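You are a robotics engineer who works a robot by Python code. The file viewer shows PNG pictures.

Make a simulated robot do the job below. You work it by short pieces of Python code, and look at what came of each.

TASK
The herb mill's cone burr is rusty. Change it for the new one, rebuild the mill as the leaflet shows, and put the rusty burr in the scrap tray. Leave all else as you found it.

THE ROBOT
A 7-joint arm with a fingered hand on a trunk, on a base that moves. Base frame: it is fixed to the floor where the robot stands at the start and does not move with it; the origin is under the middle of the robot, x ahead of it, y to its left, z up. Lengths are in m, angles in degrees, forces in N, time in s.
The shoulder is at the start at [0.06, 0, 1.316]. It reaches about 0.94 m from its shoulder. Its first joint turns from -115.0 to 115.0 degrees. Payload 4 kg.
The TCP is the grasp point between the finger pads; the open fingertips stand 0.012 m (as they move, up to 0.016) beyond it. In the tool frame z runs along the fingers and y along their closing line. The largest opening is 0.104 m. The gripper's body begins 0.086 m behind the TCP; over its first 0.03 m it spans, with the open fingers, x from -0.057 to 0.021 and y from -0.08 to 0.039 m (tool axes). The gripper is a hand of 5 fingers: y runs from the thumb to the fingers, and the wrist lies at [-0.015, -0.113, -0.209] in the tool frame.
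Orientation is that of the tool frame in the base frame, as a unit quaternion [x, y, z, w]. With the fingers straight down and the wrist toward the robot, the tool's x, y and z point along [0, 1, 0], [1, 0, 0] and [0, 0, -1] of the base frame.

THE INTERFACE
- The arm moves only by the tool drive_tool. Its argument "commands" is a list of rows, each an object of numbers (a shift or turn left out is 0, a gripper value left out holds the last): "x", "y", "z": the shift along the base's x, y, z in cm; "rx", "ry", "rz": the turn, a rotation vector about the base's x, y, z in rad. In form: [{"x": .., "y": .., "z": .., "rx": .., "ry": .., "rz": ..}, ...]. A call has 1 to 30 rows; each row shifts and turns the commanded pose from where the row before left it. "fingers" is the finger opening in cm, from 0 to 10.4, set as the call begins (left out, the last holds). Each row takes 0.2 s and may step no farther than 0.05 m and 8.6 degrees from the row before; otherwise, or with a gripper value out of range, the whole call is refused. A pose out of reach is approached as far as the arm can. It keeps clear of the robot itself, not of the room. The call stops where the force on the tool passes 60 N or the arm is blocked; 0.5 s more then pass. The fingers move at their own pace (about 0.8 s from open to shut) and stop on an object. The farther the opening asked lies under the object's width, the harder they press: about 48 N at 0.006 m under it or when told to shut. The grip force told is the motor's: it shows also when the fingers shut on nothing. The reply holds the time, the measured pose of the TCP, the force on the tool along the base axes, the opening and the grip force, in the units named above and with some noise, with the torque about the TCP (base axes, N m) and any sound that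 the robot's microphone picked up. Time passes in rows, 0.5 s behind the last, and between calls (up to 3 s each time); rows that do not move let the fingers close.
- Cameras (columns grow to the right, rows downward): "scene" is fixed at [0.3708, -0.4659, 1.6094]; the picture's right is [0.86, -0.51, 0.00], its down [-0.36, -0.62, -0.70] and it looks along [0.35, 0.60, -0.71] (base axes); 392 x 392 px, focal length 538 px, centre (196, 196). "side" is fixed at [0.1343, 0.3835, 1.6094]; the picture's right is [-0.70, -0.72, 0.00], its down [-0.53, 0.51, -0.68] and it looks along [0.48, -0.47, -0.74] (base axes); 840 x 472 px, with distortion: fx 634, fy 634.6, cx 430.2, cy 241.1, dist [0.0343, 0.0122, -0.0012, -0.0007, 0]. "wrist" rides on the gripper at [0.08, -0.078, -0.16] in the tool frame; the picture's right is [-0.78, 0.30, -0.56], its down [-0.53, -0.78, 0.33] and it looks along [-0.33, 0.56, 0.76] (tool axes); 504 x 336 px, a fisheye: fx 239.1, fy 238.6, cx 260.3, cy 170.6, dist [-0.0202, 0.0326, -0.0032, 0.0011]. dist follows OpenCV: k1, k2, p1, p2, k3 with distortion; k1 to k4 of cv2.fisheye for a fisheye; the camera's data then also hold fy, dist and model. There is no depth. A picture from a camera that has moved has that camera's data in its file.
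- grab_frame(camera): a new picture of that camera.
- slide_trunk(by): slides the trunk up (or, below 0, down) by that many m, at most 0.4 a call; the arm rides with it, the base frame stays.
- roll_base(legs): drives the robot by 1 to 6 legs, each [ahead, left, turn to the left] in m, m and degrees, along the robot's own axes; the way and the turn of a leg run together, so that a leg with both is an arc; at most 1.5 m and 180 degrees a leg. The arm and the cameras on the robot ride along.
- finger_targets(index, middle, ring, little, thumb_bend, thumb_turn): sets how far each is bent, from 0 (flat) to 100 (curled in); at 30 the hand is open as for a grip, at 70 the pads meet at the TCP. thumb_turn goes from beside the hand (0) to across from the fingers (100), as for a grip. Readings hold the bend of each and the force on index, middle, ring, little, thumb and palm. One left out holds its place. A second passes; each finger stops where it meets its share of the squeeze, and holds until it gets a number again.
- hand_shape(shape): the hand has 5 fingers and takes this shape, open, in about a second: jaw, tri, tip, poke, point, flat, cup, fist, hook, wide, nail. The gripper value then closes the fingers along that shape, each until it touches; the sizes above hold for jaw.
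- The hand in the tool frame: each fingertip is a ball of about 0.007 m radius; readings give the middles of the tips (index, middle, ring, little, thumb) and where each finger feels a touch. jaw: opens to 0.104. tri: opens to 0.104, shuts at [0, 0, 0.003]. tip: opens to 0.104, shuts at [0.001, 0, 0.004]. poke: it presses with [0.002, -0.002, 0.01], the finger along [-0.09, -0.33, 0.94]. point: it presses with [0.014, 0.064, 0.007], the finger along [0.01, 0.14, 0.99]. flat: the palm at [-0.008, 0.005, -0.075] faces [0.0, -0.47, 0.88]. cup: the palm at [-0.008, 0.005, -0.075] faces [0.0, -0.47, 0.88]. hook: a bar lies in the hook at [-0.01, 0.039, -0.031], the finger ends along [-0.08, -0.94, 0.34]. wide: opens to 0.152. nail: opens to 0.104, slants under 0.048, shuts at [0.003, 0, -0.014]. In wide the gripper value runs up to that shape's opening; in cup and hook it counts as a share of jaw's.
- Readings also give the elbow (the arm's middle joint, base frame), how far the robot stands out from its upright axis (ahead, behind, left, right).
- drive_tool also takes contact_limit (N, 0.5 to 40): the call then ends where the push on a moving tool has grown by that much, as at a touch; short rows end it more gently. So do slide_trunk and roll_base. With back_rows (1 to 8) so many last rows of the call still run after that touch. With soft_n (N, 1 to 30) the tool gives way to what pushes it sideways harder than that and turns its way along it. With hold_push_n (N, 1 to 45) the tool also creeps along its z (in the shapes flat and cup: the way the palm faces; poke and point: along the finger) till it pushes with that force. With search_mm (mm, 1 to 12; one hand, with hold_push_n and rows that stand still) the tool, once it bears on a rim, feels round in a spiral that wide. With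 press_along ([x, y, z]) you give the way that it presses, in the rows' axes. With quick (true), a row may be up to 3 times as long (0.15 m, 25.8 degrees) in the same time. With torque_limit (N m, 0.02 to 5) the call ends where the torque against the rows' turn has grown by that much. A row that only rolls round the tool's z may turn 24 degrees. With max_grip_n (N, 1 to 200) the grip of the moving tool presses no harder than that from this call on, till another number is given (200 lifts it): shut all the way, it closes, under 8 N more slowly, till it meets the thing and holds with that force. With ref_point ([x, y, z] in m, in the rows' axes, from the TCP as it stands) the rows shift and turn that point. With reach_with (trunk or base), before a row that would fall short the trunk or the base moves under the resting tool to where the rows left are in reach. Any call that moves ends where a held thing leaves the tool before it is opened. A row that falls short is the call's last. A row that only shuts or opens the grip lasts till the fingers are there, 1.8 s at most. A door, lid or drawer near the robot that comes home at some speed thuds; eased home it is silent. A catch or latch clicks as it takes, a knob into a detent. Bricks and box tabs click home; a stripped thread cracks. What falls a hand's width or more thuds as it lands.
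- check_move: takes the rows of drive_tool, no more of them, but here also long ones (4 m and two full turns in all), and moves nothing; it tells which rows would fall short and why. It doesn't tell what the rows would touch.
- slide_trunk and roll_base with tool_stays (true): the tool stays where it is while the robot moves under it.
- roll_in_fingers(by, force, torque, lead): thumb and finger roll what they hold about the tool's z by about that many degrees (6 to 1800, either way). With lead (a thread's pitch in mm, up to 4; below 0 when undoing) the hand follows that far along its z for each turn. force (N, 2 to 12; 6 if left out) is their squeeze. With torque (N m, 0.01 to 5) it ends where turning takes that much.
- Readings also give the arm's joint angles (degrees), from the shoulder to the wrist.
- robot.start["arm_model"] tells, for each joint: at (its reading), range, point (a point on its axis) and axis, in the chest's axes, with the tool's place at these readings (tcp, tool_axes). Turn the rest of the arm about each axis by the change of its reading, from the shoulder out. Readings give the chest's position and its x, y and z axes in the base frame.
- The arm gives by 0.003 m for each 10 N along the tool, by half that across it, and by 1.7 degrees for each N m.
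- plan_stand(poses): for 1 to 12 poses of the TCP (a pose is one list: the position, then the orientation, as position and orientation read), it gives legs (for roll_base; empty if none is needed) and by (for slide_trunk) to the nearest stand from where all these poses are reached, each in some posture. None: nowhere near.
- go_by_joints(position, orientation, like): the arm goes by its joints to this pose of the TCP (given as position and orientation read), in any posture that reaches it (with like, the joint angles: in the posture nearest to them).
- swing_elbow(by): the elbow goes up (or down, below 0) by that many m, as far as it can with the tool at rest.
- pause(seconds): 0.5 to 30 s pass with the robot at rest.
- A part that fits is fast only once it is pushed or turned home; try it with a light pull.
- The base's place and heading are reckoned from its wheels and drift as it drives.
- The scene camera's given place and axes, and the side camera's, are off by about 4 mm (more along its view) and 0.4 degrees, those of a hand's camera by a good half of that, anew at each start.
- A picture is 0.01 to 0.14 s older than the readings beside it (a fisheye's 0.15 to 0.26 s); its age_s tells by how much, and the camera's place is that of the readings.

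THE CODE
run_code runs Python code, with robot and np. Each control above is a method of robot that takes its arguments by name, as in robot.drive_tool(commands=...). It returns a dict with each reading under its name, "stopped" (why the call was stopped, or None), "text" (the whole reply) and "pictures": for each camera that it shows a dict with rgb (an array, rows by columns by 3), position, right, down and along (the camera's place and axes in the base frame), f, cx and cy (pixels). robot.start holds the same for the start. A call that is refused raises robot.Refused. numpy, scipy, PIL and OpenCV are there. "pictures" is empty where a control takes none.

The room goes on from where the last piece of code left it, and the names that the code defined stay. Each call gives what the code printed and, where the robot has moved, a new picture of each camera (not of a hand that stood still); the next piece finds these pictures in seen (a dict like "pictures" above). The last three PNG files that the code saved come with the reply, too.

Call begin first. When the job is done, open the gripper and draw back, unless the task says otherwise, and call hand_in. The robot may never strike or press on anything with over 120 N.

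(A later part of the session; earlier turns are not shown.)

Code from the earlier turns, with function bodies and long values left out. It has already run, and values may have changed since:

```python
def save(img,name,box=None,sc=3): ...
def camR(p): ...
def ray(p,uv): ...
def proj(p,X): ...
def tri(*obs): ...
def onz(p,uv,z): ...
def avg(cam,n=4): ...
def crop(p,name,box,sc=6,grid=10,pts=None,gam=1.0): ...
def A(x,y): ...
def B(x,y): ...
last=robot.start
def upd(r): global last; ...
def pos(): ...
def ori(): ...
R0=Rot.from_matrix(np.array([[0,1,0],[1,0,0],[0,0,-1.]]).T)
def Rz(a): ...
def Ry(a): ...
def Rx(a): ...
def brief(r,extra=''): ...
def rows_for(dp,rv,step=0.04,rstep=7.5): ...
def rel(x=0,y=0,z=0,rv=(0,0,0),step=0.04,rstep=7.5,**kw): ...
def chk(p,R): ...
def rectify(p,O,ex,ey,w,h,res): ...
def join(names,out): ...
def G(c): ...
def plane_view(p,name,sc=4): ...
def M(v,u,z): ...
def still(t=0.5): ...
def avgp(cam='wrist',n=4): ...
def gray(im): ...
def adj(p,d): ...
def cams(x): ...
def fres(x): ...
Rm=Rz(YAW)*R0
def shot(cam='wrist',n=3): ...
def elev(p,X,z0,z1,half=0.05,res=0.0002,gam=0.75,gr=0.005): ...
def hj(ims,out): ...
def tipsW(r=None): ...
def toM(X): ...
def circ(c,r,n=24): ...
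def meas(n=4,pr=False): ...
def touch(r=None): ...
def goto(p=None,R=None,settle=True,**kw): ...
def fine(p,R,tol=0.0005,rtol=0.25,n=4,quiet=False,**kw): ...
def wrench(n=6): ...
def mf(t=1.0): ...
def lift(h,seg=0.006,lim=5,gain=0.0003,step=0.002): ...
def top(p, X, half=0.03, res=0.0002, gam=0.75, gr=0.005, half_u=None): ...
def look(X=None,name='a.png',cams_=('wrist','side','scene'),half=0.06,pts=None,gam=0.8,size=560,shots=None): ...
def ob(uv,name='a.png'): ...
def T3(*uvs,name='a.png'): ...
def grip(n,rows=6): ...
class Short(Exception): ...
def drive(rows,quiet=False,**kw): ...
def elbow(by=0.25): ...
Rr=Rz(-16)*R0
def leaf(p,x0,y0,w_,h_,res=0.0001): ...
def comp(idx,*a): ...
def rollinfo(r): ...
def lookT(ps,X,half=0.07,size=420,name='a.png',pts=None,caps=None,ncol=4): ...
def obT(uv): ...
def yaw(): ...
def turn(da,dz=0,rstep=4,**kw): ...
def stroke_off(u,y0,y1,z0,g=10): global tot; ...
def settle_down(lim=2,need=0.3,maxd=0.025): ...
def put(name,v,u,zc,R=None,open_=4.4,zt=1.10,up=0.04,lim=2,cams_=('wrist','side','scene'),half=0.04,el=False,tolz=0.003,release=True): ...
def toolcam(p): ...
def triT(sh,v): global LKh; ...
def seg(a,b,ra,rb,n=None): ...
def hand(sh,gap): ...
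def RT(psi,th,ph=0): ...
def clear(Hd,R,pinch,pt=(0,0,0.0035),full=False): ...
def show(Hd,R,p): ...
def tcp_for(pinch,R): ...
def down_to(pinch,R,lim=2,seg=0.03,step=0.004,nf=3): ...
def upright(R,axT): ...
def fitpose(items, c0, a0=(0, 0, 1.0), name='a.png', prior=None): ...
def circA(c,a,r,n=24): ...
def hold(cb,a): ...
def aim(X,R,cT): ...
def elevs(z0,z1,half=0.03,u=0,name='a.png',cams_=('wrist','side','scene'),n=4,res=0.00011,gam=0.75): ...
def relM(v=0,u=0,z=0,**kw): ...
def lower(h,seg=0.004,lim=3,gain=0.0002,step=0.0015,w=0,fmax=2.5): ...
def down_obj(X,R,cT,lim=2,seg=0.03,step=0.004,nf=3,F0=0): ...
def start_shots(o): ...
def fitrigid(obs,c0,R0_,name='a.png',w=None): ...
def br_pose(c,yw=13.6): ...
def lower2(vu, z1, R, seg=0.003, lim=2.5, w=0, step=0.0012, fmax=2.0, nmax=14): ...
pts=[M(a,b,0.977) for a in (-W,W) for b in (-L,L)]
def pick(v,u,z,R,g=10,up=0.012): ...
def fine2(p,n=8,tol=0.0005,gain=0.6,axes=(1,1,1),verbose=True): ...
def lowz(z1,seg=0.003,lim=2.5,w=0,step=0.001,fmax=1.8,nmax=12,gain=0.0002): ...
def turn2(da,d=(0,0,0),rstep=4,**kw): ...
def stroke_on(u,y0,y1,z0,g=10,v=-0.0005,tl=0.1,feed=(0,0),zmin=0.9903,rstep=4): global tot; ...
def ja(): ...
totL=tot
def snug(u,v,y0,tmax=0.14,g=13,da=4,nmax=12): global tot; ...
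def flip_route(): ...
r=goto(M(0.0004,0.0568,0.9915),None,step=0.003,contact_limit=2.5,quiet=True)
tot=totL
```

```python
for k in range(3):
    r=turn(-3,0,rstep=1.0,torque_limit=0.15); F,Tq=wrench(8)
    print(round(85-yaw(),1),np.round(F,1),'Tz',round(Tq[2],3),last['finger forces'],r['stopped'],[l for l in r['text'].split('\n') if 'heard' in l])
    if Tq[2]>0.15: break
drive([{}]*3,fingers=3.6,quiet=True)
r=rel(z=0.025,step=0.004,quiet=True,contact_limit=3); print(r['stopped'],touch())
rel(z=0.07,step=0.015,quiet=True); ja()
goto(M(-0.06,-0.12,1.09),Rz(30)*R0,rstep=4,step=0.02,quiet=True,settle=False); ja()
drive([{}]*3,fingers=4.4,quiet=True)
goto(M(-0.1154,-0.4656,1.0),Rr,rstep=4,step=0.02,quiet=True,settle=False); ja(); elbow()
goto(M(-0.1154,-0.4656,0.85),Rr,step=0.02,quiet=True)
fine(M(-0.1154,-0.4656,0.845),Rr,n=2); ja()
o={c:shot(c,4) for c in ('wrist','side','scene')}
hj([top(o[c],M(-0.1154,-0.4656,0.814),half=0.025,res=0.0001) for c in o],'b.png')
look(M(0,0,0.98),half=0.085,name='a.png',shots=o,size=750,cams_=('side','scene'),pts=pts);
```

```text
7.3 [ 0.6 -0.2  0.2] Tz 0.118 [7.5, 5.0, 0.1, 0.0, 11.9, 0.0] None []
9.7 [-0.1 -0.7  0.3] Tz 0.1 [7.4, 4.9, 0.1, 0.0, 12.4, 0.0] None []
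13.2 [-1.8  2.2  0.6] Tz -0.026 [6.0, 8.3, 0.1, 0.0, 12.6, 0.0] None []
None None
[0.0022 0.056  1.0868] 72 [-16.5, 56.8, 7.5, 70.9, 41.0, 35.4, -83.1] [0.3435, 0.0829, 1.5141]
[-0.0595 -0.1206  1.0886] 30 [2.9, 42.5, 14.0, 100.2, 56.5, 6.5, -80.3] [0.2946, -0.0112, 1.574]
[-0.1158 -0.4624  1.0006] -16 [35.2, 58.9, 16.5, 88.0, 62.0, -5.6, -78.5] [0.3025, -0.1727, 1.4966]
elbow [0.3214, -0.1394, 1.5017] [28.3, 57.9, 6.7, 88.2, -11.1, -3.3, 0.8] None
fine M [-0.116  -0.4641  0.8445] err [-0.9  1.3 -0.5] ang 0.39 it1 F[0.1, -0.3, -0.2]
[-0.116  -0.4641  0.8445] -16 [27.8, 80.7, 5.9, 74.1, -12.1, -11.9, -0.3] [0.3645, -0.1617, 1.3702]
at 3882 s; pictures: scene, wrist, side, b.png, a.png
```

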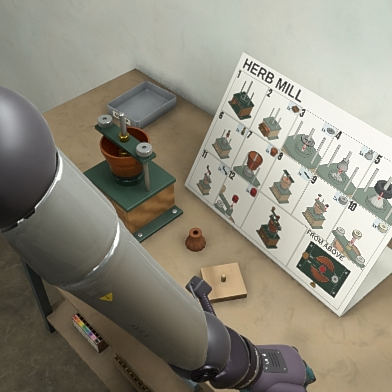

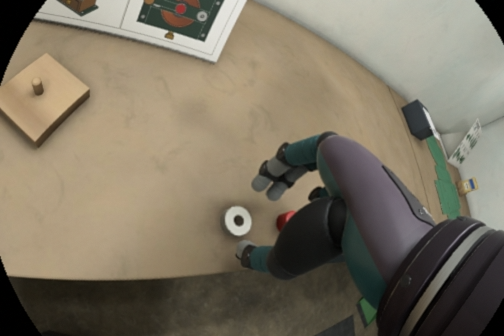

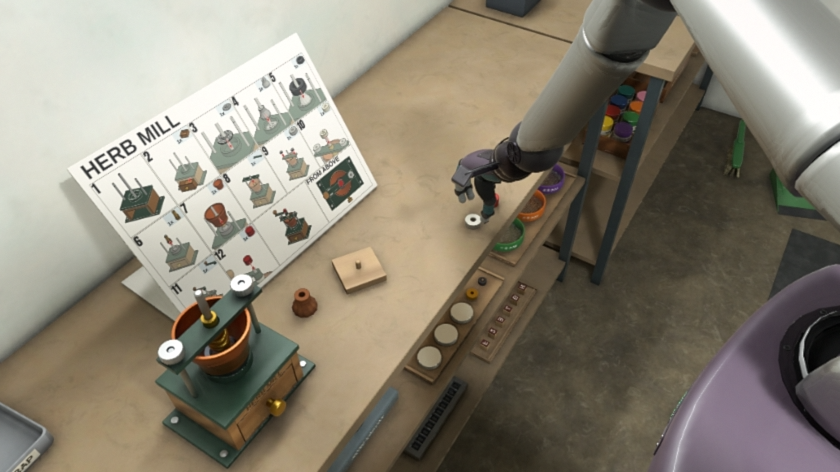

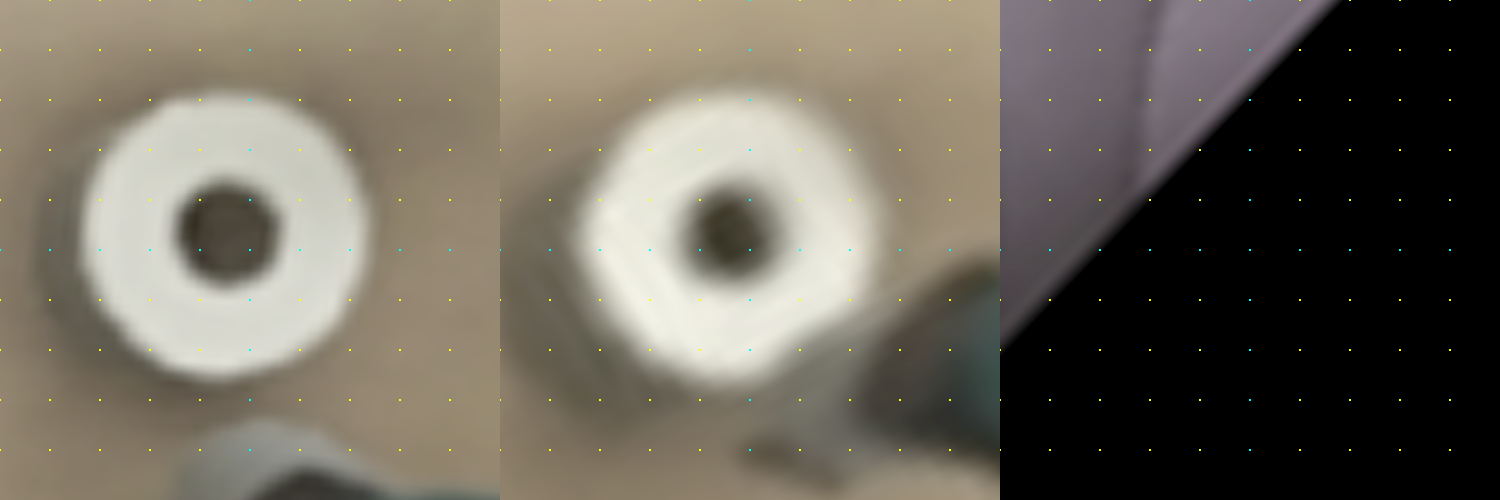

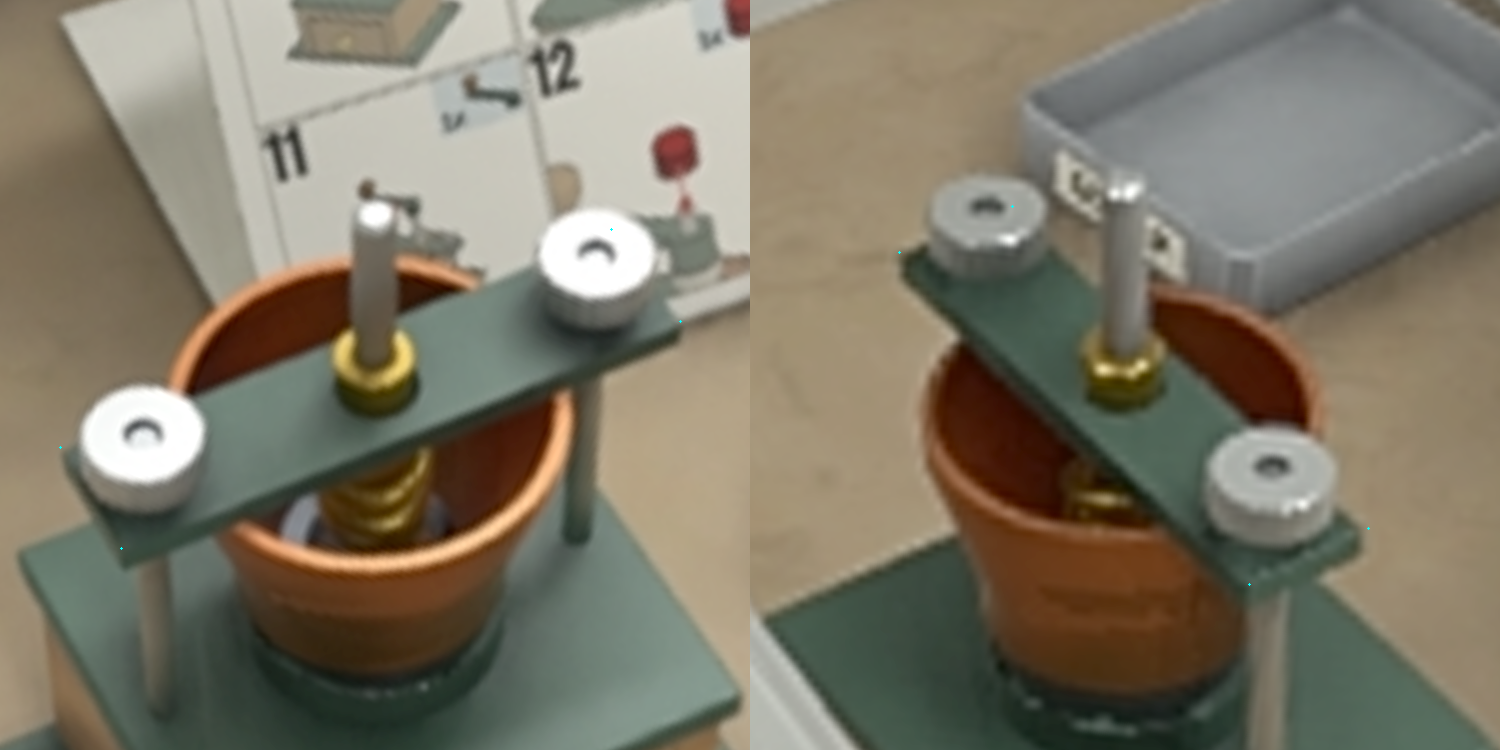

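```python
print(last['text'][-700:])
goto(M(-0.1154,-0.4656,0.92),Rr,step=0.015,quiet=True,settle=False)
goto(M(-0.11,-0.35,0.93),Rz(25)*R0,rstep=3,step=0.015,quiet=True,settle=False); ja()
goto(M(-0.11,-0.32,1.08),Rz(45)*R0,rstep=3,step=0.015,quiet=True,settle=False); ja()
chk(M(0.0004,0.0568,1.08),Rz(85)*R0)
```

```text
 -0.2]
mean force: [-0.12, -0.12, 0.08]
torque: [-0.01, -0.01, 0.02]
finger_gap: 0.0432
grasp_force: 0.1
shape: tri
bend: [53.0, 53.0, 95.0, 96.0, 54.0, 100.0]
finger forces: [0.0, 0.0, 0.0, 0.0, 0.0, 0.0]
fingertips: [[0.0087, 0.0292, 0.004], [-0.0083, 0.0292, 0.0042], [-0.0246, -0.0073, -0.055], [-0.0361, -0.0078, -0.0615], [0.0, -0.0303, 0.0026]]
joint angles: [27.8, 80.7, 5.9, 74.1, -12.1, -11.9, -0.3]
elbow: [0.3645, -0.1617, 1.3702]
trunk travel left (down, up): [-0.896, 0.094]
robot x, y, heading: [-0.0007, -0.0011, 0.2]
stands out: [0.703, 0.276, 0.276, 0.283]
chest position: [0.0175, -0.0005, 1.3168]
chest axes: [[0.9999, 0.0, -0.0126], [0.0, 1.0, 0.0003], [0.0126, -0.0003, 0.9999]]
[-0.1104 -0.3505  0.9315] 25 [47.3, 75.1, 38.6, 87.1, -41.7, 5.4, -25.6] [0.2883, -0.2481, 1.4067]
[-0.1097 -0.3206  1.0794] 45 [58.8, 69.0, 63.4, 89.7, -39.7, 33.2, -43.4] [0.2297, -0.2825, 1.4388]
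every row is in reach
fingertips at the last pose, as now bent (base frame): [[0.62, 0.346, 1.077], [0.638, 0.344, 1.077], [0.651, 0.307, 1.135], [0.661, 0.305, 1.142], [0.624, 0.286, 1.077]]
at 3889 s; pictures: scene, wrist, side
```

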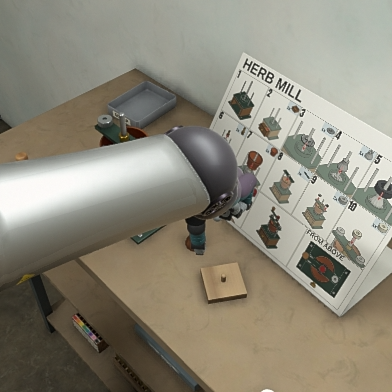

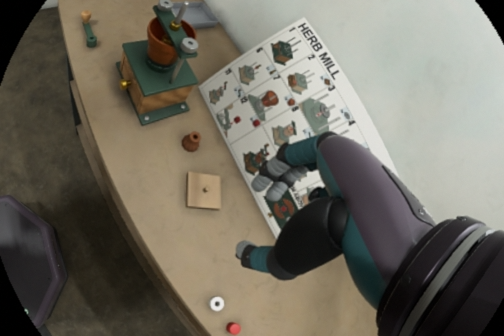

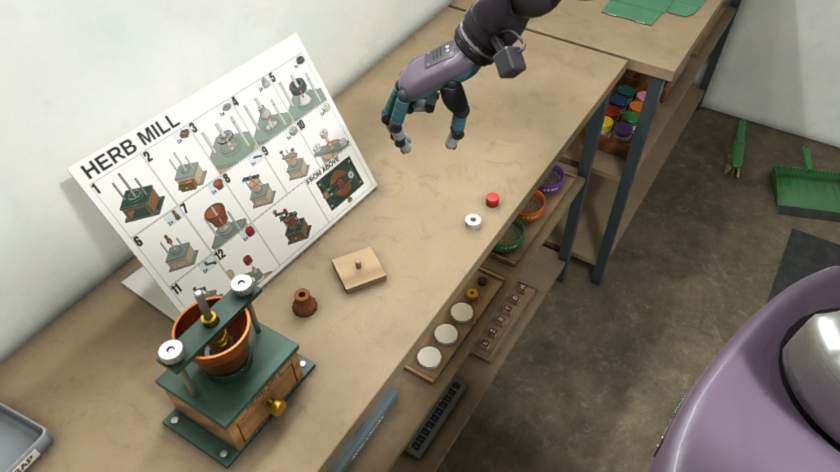

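```python
sounds=[]
def upd(r):
    global last
    last=r
    for l in r['text'].split('\n'):
        if any(w in l.lower() for w in ['sound','heard','click','thud','crack','snap']): sounds.append((r['clock'],l)); print('   SOUND',r['clock'],l)
    return r
elbow()
goto(M(-0.06,-0.12,1.09),Rz(60)*R0,rstep=3,step=0.02,quiet=True,settle=False); ja()
drive([{}]*3,fingers=3.6,quiet=True)
goto(M(0.0004,0.0568,1.08),Rz(75)*R0,rstep=3,step=0.02,quiet=True,settle=False); ja()
goto(M(0.0004,0.0568,1.02),Rz(75)*R0,step=0.01,quiet=True)
fine(M(0.0004,0.0568,1.01),Rz(75)*R0,n=2)
r=goto(M(0.0004,0.0568,0.9915),None,step=0.003,contact_limit=2.5,quiet=True); print(r['stopped'],touch())
snug(0.0568,0.0004,75,tmax=0.11,da=2.5,nmax=6)
```

```text
elbow [0.2862, -0.1423, 1.5454] [32.6, 49.4, 18.3, 89.6, 39.8, 33.0, -99.9] None
[-0.0624 -0.1197  1.09  ] 60 [11.9, 48.0, 21.0, 90.9, 36.4, 27.8, -90.5] [0.3177, -0.0543, 1.5506]
[-0.0012  0.057   1.0788] 75 [-11.0, 58.3, 16.8, 70.5, 30.2, 34.0, -80.2] [0.353, 0.0573, 1.5022]
fine M [-0.0003  0.0574  1.0098] err [-0.8  0.4 -0.2] ang 0.18 it1 F[-0.2, 0.9, 0.1]
None None
bias [-0.0063 -0.0025 -0.005 ]
grip [1.2167 0.9333 0.4167] [ 0.0133 -0.0033 -0.025 ] touch: [[0.0078, 0.0123, 0.0044], [-0.0062, 0.0123, 0.0038], -, -, [0.0011, -0.0131, 0.0035]]
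2.4 [ 1.9 -0.3  0.1] Tz -0.035 [7.3, 5.9, 0.1, 0.0, 11.7, 0.1] touch: [[0.0085, 0.012, 0.0045], [-0.0055, 0.0125, 0.0035], -, -, [-0.0012, -0.0128, 0.0029]] None []
5.1 [ 0.8 -0.2 -2.4] Tz 0.032 [6.9, 4.9, 0.1, 0.0, 11.4, 0.0] touch: [[0.008, 0.0108, 0.0038], [-0.0059, 0.0125, 0.0043], -, -, [0.0003, -0.0132, 0.0021]] None []
7.4 [-0.2 -1.2 -1.5] Tz 0.05 [6.7, 5.0, 0.0, 0.0, 11.6, 0.0] touch: [[0.0076, 0.011, 0.0041], [-0.0058, 0.0118, 0.0037], -, -, [-0.0003, -0.0126, 0.0024]] None []
10.0 [-1.1 -2.5 -2.5] Tz 0.062 [7.1, 5.2, 0.1, 0.0, 12.3, 0.0] touch: [[0.0064, 0.0106, 0.0039], [-0.0063, 0.0112, 0.0031], -, -, [0.0, -0.0142, 0.0022]] None []
12.5 [ 0.3 -1.7 -1.3] Tz 0.068 [6.4, 6.8, 0.0, 0.1, 12.0, 0.1] touch: [[0.0061, 0.0108, 0.0037], [-0.0058, 0.0119, 0.0041], -, -, [0.0008, -0.0143, 0.0027]] None []
14.7 [-0.6  1.  -2.1] Tz 0.09 [7.5, 7.2, 0.0, 0.0, 11.0, 0.0] touch: [[0.0069, 0.0111, 0.0046], [-0.0061, 0.012, 0.0042], -, -, [0.0, -0.0125, 0.0035]] None []
at 3955 s; pictures: scene, wrist, side
```

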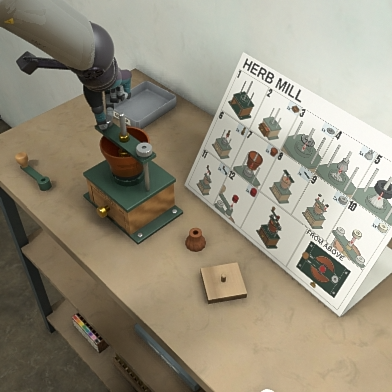

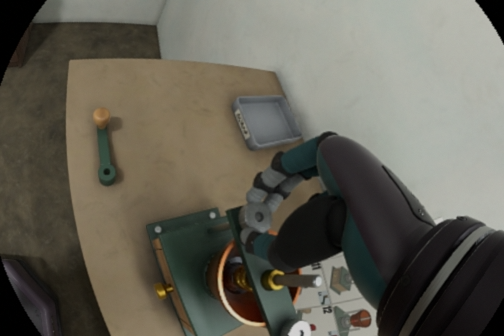

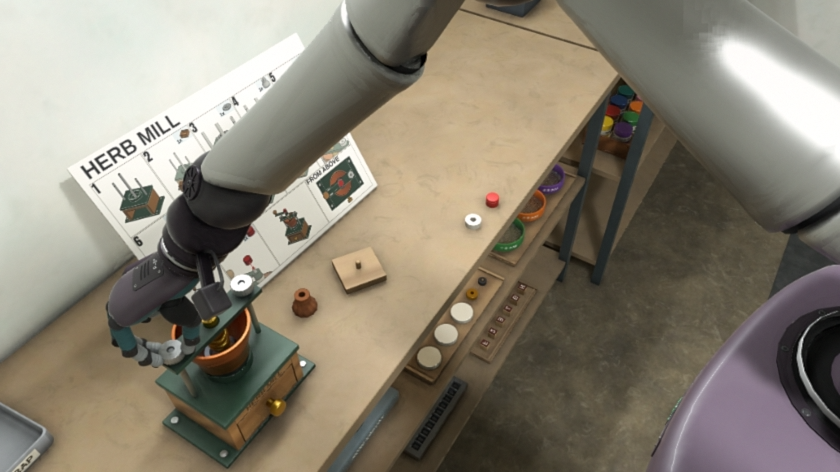

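```python
for k in range(5):
    r=turn(-4,0,rstep=1.0,torque_limit=0.15); F,Tq=wrench(8)
    print(round(75-yaw(),1),np.round(F,1),'Tz',round(Tq[2],3),last['finger forces'],r['stopped'])
    if Tq[2]>0.118: break
drive([{}]*3,fingers=3.6,quiet=True)
r=rel(z=0.025,step=0.004,quiet=True,contact_limit=3); print(r['stopped'],touch())
rel(z=0.07,step=0.015,quiet=True); ja()
goto(M(-0.06,-0.12,1.09),Rz(30)*R0,rstep=4,step=0.02,quiet=True,settle=False); ja()
drive([{}]*3,fingers=4.4,quiet=True)
goto(M(-0.1136,-0.4636,1.0),Rr,rstep=4,step=0.02,quiet=True,settle=False); ja(); elbow()
goto(M(-0.1136,-0.4636,0.85),Rr,step=0.02,quiet=True)
fine(M(-0.1136,-0.4636,0.845),Rr,n=2); ja()
pick(-0.1134,-0.4636,0.8130,Rr,g=9)
o=look(half=0.04,name='a.png',cams_=('wrist','side'))
```

```text
18.2 [-1.1 -0.3  0.1] Tz 0.15 [7.3, 5.8, 0.1, 0.0, 12.4, 0.0] None
None None
[-0.0012  0.0575  1.0866] 56 [-16.9, 52.8, 10.1, 78.1, 34.9, 21.5, -65.1] [0.3286, 0.0815, 1.5255]
[-0.0576 -0.1187  1.0886] 30 [5.7, 43.2, 17.7, 99.9, 44.7, 5.0, -70.1] [0.2996, -0.0241, 1.5706]
[-0.1163 -0.4642  1.0014] -16 [32.5, 58.4, 12.3, 87.5, 45.7, -3.0, -59.7] [0.3105, -0.161, 1.5001]
elbow [0.3105, -0.161, 1.5001] [32.5, 58.4, 12.3, 87.5, 45.7, -3.0, -59.7] None
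fine M [-0.1152 -0.4634  0.8461] err [-1.6 -0.2  1.1] ang 0.16 it1 F[0.0, 0.5, -0.1]
[-0.1152 -0.4634  0.8461] -16 [41.8, 84.5, 27.3, 74.2, 33.5, -15.2, -66.5] [0.3238, -0.2307, 1.3479]
fine M [-0.114  -0.464   0.8143] err [-0.5 -0.5  1.3] ang 0.16 it3 F[-0.1, -0.2, -0.3]
t4001.8 p[0.6429, -0.2161, 0.8143] ypr[-16.   -0.2   0. ] F[-0.1, 0.3, 0.3] T[0.05, 0.02, 0.02] gap 0.0198 g8.9 ff[4.6, 2.7, 0.0, 0.1, 7.4, 0.0]  
touch: [[0.0075, 0.0105, 0.0041], [-0.0065, 0.0103, 0.0032], -, -, [0.0021, -0.0135, 0.0035]] [[0.0096, 0.016, 0.0045], [-0.0091, 0.0153, 0.0022], [0.0005, -0.0197, 0.0033]] meanF [-0.11  0.02  0.08] M [-0.114  -0.464   0.8143]
[-0.1133 -0.4646  0.8197] [-0.27  0.02  0.01] [5.4, 3.6, 0.1, 0.0, 8.2, 0.0] 0.0201 []
[-0.1129 -0.463   0.8258] [0.18 0.05 0.06] [5.5, 2.8, 0.0, 0.0, 8.2, 0.0] 0.0201 []
touch: [[0.0083, 0.0112, 0.0046], [-0.0061, 0.0099, 0.0047], -, -, [0.0023, -0.0143, 0.0031]]
at 4007 s; pictures: scene, wrist, side, a.png
```

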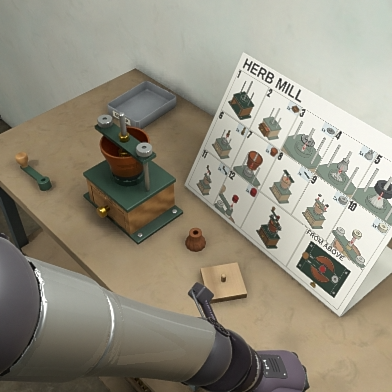

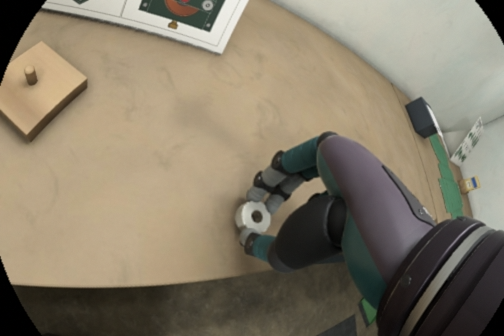

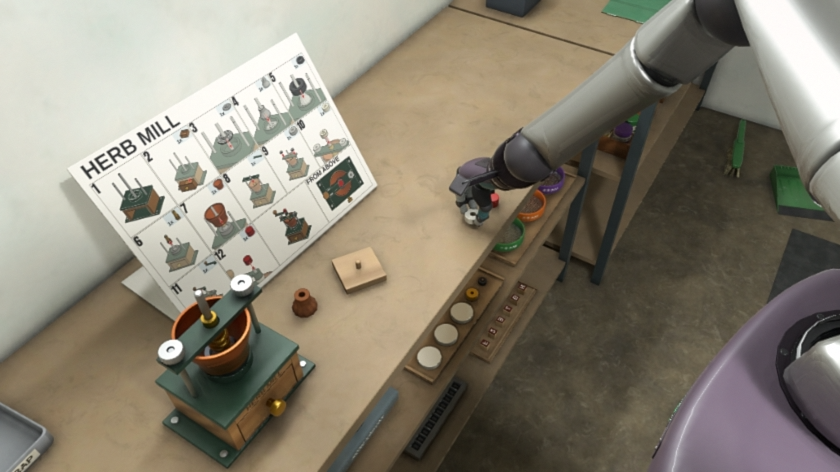

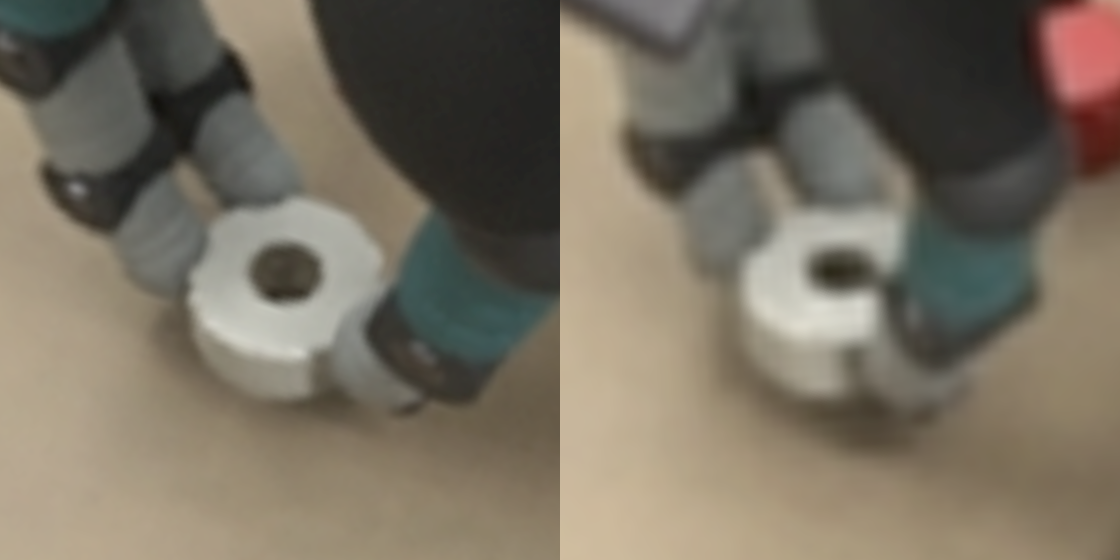

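```python
goto(M(-0.113,-0.46,1.08),None,step=0.02,quiet=True,settle=False)
goto(M(0.001,-0.001,1.08),Rm,step=0.02,quiet=True,settle=False); ja()
goto(M(0.001,-0.001,1.06),Rm,step=0.006,quiet=True)
fine(M(0.001,-0.001,1.054),Rm,n=3,contact_limit=2); print(touch())
o=elevs(1.01,1.07,half=0.025,name='b.png'); print(toM(pos())[0])
look(M(0,0,1.047),half=0.03,shots=o);
```

```text
[ 0.0023 -0.0033  1.0812] 14 [-44.3, 52.3, -28.8, 86.7, 56.8, 12.8, -33.0] [0.2576, 0.194, 1.5241]
fine M [ 0.0019 -0.0009  1.0535] err [ 0.8  0.3 -0.5] ang 0.17 it2 F[-0.1, 0.4, -0.2]
touch: [[0.0068, 0.0109, 0.0047], [-0.0059, 0.0097, 0.0043], -, -, [0.0008, -0.0139, 0.0021]]
{'wrist': [-0.74, -0.68], 'side': [-0.46, -0.89], 'scene': [0.83, -0.56]} = picture right in (v,u)
[ 0.0019 -0.0009  1.0535]
at 4028 s; pictures: scene, wrist, side, b.png, a.png
```

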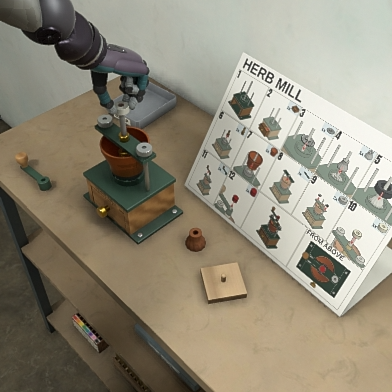

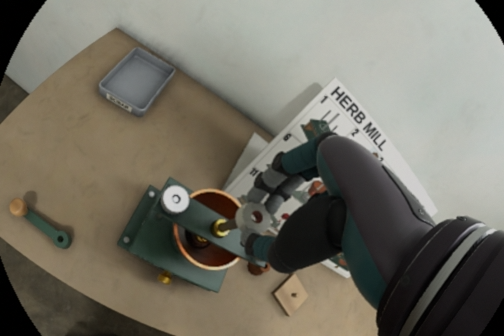

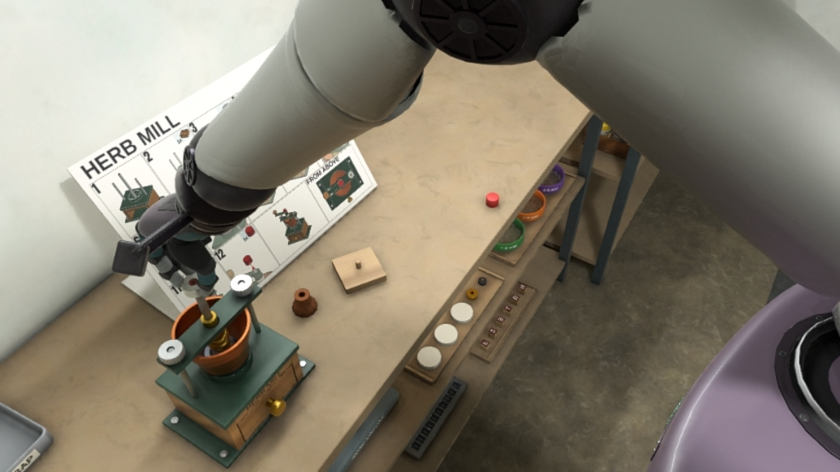

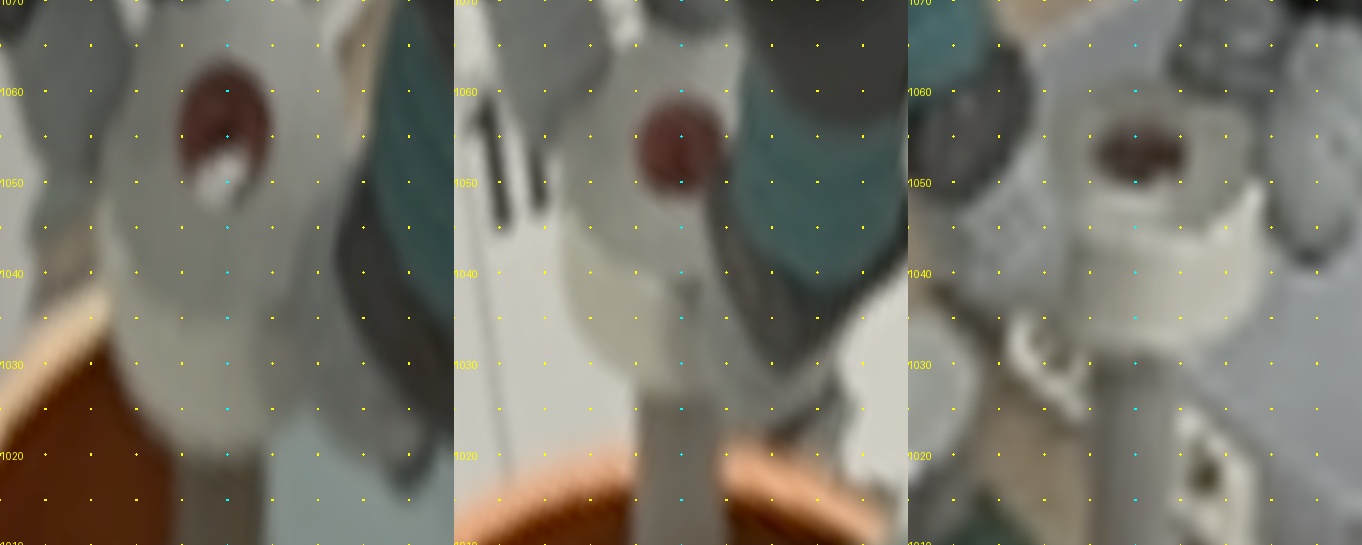

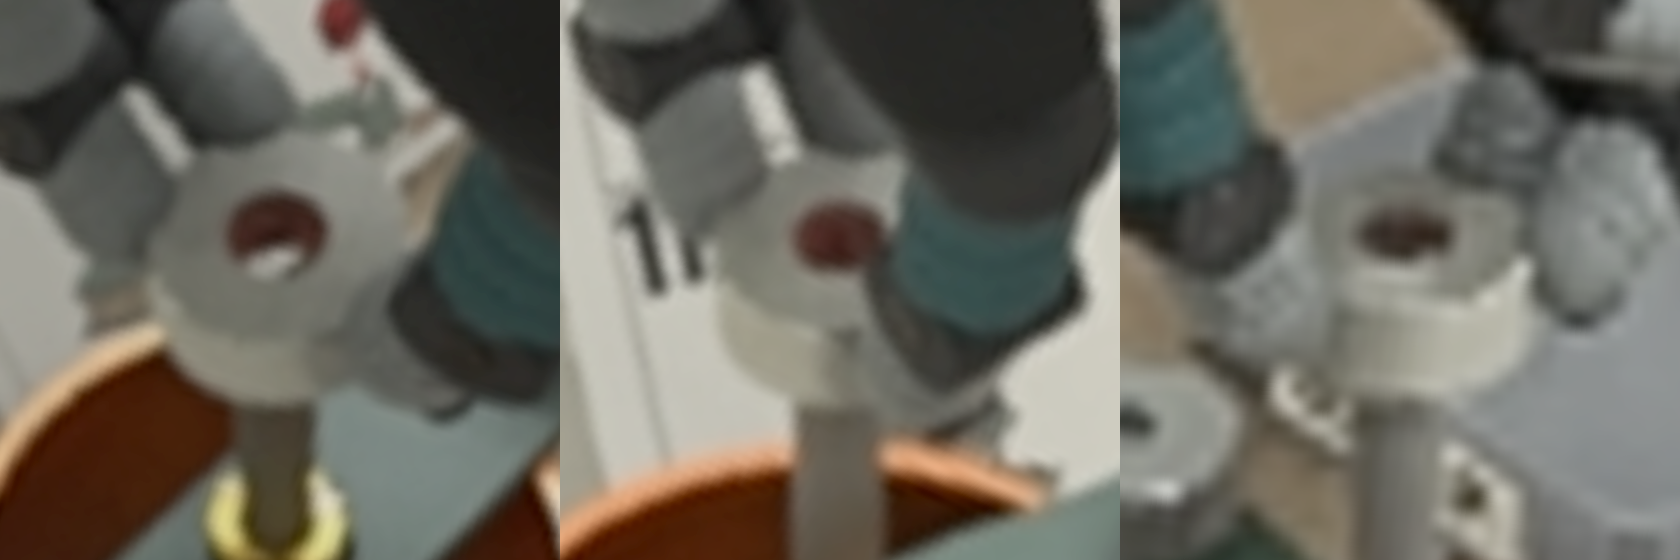

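```python
fine2(M(0.0014,-0.0007,1.0485),n=6,tol=0.0007)
print(lowz(1.030,w=0.1,seg=0.005,nmax=8),touch())
o=elevs(1.0,1.06,half=0.025,name='b.png'); print(toM(pos())[0])
```

```text
err vuz [ 0.5 -0.2  5. ]
  err vuz [0.6 1.4 1.1]
  err vuz [-0.8 -1.6  0.3]
  err vuz [ 0.8  0.5 -0.8]
  err vuz [-0.8 -0.2 -0. ]
  err vuz [1.2 0.7 0.9]
[0.0016 0.0004 1.044 ] Fvuz [ 0.11 -0.5   0.09] [0.03, -0.02, 0.0] [4.8, 3.6, 0.1, 0.0, 8.2, 0.1]  []
[ 0.0014 -0.0014  1.0396] Fvuz [-0.34 -0.3   0.05] [-0.01, 0.0, 0.0] [4.7, 3.6, 0.0, 0.0, 7.8, 0.0]  []
[ 0.002  -0.002   1.0352] Fvuz [-0.27  0.23 -0.03] [0.03, -0.03, 0.03] [5.0, 3.2, 0.0, 0.1, 7.9, 0.0]  []
[ 0.0018 -0.0018  1.0296] Fvuz [0.25 0.   0.13] [-0.03, -0.01, -0.01] [5.2, 3.3, 0.0, 0.0, 7.7, 0.0]  []
True touch: [[0.0079, 0.0107, 0.0041], [-0.0054, 0.0095, 0.0042], -, -, [0.0023, -0.0137, 0.0027]]
{'wrist': [-0.73, -0.68], 'side': [-0.46, -0.89], 'scene': [0.83, -0.56]} = picture right in (v,u)
[ 0.0018 -0.0018  1.0296]
at 4053 s; pictures: scene, wrist, side, b.png
```

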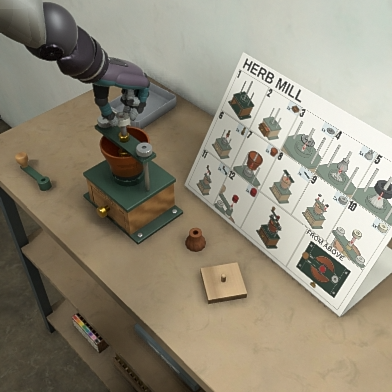

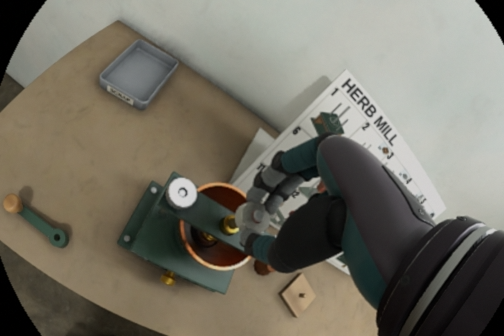

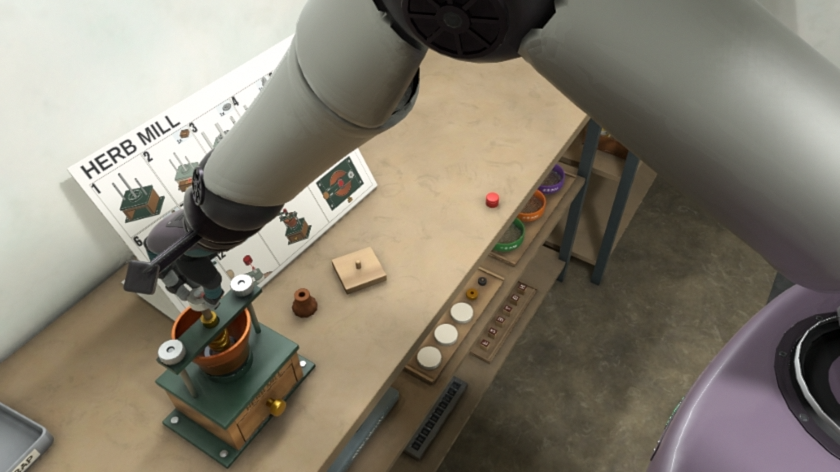

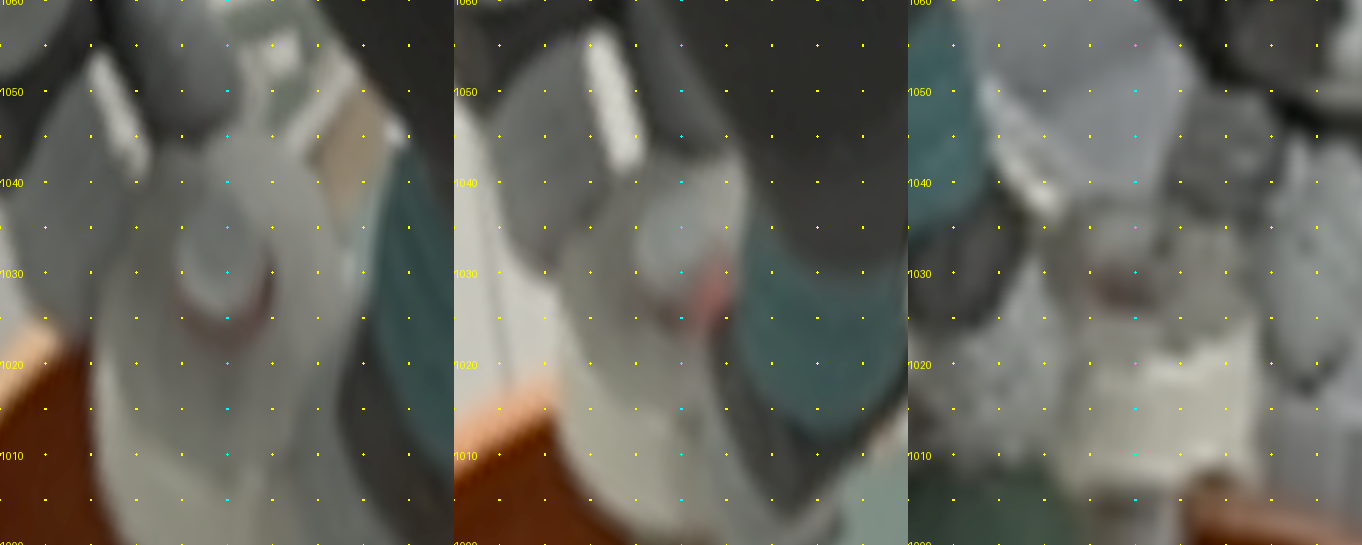

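```python
print(lowz(0.997,w=0.1,seg=0.005,nmax=12,lim=2.5),touch())
o=elevs(0.97,1.03,half=0.025,name='b.png'); print(toM(pos())[0])
```

```text
[ 0.0007 -0.0004  1.0247] Fvuz [ 0.09 -0.17  0.03] [-0.05, 0.02, 0.01] [5.1, 3.3, 0.1, 0.0, 7.7, 0.0]  []
[ 0.0015 -0.0011  1.0191] Fvuz [-0.1  -0.12  0.05] [-0.01, -0.02, 0.01] [5.2, 3.4, 0.0, 0.0, 7.6, 0.0]  []
[ 0.002  -0.0006  1.0146] Fvuz [-0.93 -1.05  0.63] [0.02, 0.0, -0.01] [4.8, 3.3, 0.0, 0.1, 8.1, 0.1]  []
[ 0.0018 -0.002   1.0105] Fvuz [-1.1  -0.09  0.31] [-0.01, -0.01, -0.03] [5.6, 2.6, 0.1, 0.0, 8.5, 0.1]  []
[ 0.0016 -0.001   1.0047] Fvuz [ 0.15 -0.04  0.19] [0.03, 0.01, -0.01] [5.2, 3.3, 0.1, 0.1, 7.4, 0.0]  []
t4067.8 p[0.6428, 0.2615, 1.0013] ypr[14.1  0.2  0. ] F[-0.5, -2.2, -0.7] T[0.02, 0.03, 0.0] gap 0.0183 g8.8 ff[4.8, 3.3, 0.0, 0.0, 7.9, 0.1] STOP:stopped in row 5: the force on the tool changed by as much as was asked; the commanded pose now lies on the row's line, as far along as the tool got 
[ 0.0018 -0.0009  1.001 ] Fvuz [-1.54 -1.6   0.44] [-0.01, 0.01, 0.02] [4.4, 2.7, 0.0, 0.0, 9.0, 0.1] STOP []
t4070.1 p[0.6431, 0.2611, 1.0009] ypr[14.1  0.2  0. ] F[-0.7, -1.8, -0.2] T[0.0, 0.01, 0.05] gap 0.0183 g9.3 ff[5.3, 2.9, 0.1, 0.0, 8.2, 0.0] STOP:stopped in row 4: the force on the tool changed by as much as was asked; the commanded pose now lies on the row's line, as far along as the tool got 
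[ 0.0016 -0.0009  1.001 ] Fvuz [-0.7  -1.42  0.3 ] [-0.06, 0.02, -0.04] [5.3, 3.1, 0.1, 0.0, 7.9, 0.0] STOP []
t4072.3 p[0.6429, 0.2612, 1.0009] ypr[14.1  0.2  0. ] F[0.2, -0.7, 0.3] T[-0.02, 0.01, 0.04] gap 0.0183 g9.2 ff[5.2, 3.1, 0.0, 0.1, 7.8, 0.0] STOP:stopped in row 3: the force on the tool changed by as much as was asked; the commanded pose now lies on the row's line, as far along as the tool got 
[ 0.0015 -0.0009  1.001 ] Fvuz [-0.04 -0.19 -0.03] [0.01, 0.02, -0.03] [5.3, 3.0, 0.0, 0.0, 7.6, 0.1] STOP []
t4074.7 p[0.6429, 0.2612, 1.001] ypr[14.1  0.2  0. ] F[0.0, -0.5, 0.7] T[0.03, -0.01, -0.03] gap 0.0183 g8.8 ff[5.4, 3.0, 0.0, 0.0, 7.6, 0.0] STOP:stopped in row 4: the force on the tool changed by as much as was asked; the commanded pose now lies on the row's line, as far along as the tool got 
[ 0.0014 -0.0009  1.0011] Fvuz [-0.27 -0.61 -0.04] [0.01, 0.01, -0.02] [5.2, 3.1, 0.0, 0.1, 7.7, 0.1] STOP []
t4076.9 p[0.6424, 0.2601, 1.0] ypr[14.1  0.2  0. ] F[0.3, -0.5, 1.4] T[0.0, -0.02, 0.0] gap 0.0183 g8.7 ff[5.4, 3.2, 0.0, 0.0, 7.9, 0.0] STOP:stopped in row 4: the force on the tool changed by as much as was asked; the commanded pose now lies on the row's line, as far along as the tool got 
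[ 0.0007 -0.0017  1.    ] Fvuz [-0.14 -0.56  1.51] [0.02, -0.01, 0.02] [5.3, 3.3, 0.1, 0.1, 7.9, 0.0] STOP []
False touch: [[0.0084, 0.0121, 0.004], [-0.0061, 0.0102, 0.0041], -, -, [0.0018, -0.0141, 0.0033]]
{'wrist': [-0.74, -0.67], 'side': [-0.46, -0.89], 'scene': [0.83, -0.56]} = picture right in (v,u)
[ 0.0007 -0.0017  1.    ]
at 4078 s; pictures: scene, wrist, side, b.png
```

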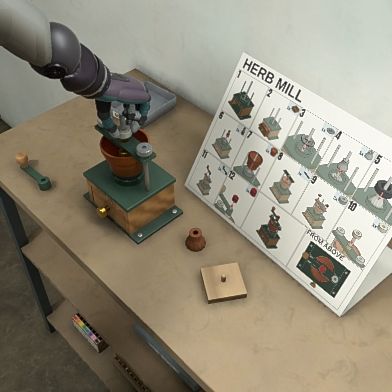

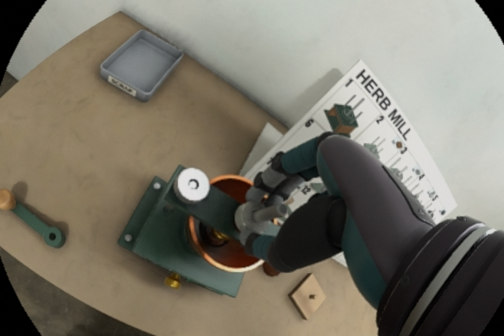

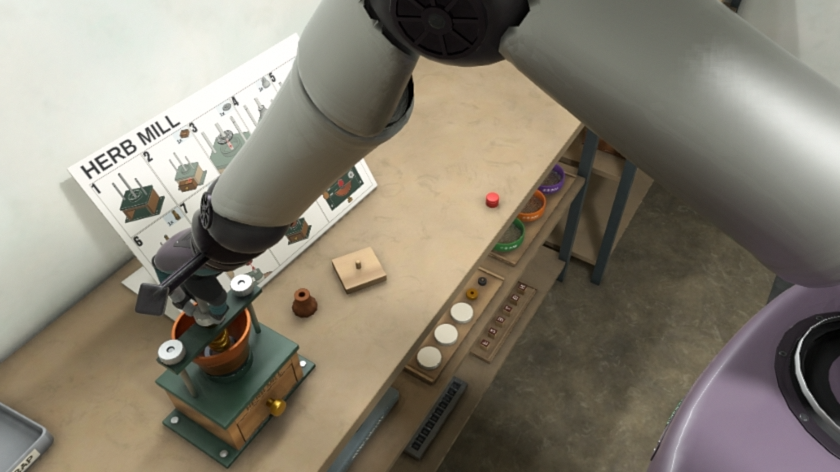

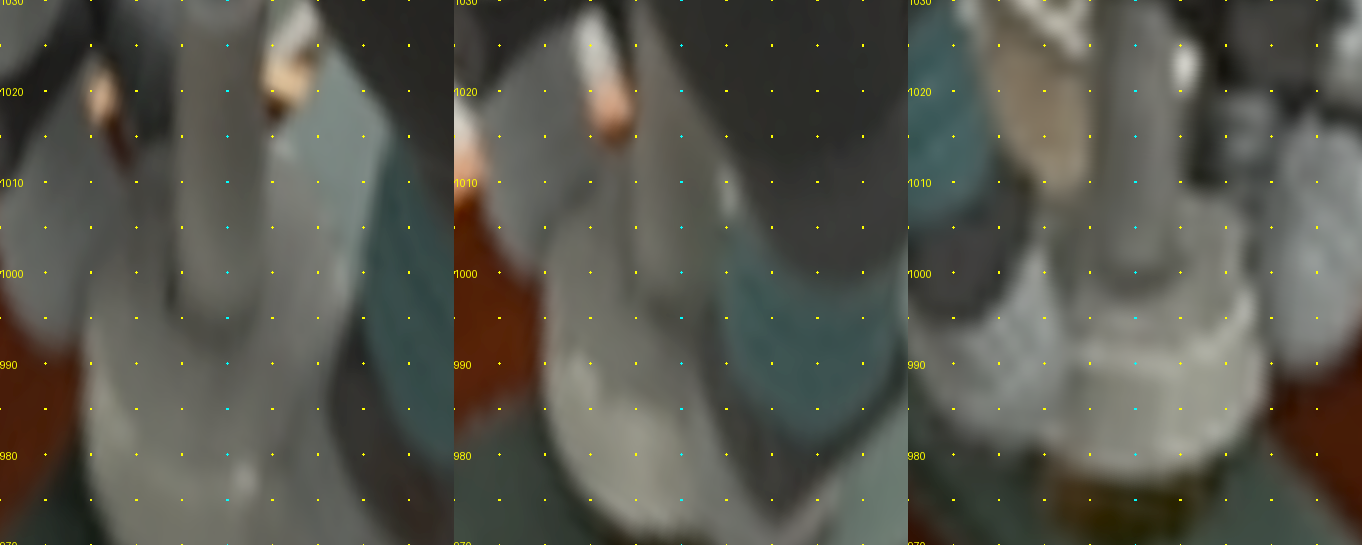

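```python
drive([{}]*4,fingers=4.4,quiet=True); print(touch())
r=rel(z=0.04,step=0.004,quiet=True,contact_limit=3); print(r['stopped'],touch())
rel(z=0.05,step=0.015,quiet=True)
goto(M(-0.099,0.172,1.09),Rm,step=0.02,quiet=True,settle=False); ja(); still(1)
o={c:shot(c,4) for c in ('wrist','side','scene')}
look(M(0,0,0.98),half=0.085,name='a.png',shots=o,size=750,cams_=('side','scene'),pts=list(circ(M(0,0,1.0012),0.01425)));
goto(M(-0.099,0.172,0.88),Rm,step=0.02,quiet=True); still(1.5); ja()
o={c:shot(c,4) for c in ('wrist','scene')}
look(M(-0.099,0.21,0.82),half=0.075,name='b.png',shots=o,size=750,cams_=('wrist','scene'));
```

```text
None
None None
[-0.0998  0.1743  1.0895] 14 [-82.2, 57.4, -50.0, 92.9, 51.2, 17.6, 0.2] [0.1022, 0.2904, 1.4985]
[-0.0997  0.1688  0.8794] 14 [-65.7, 77.6, -25.4, 81.5, 53.5, -4.6, -2.7] [0.2011, 0.3112, 1.3868]
at 4094 s; pictures: scene, wrist, side, a.png, b.png
```

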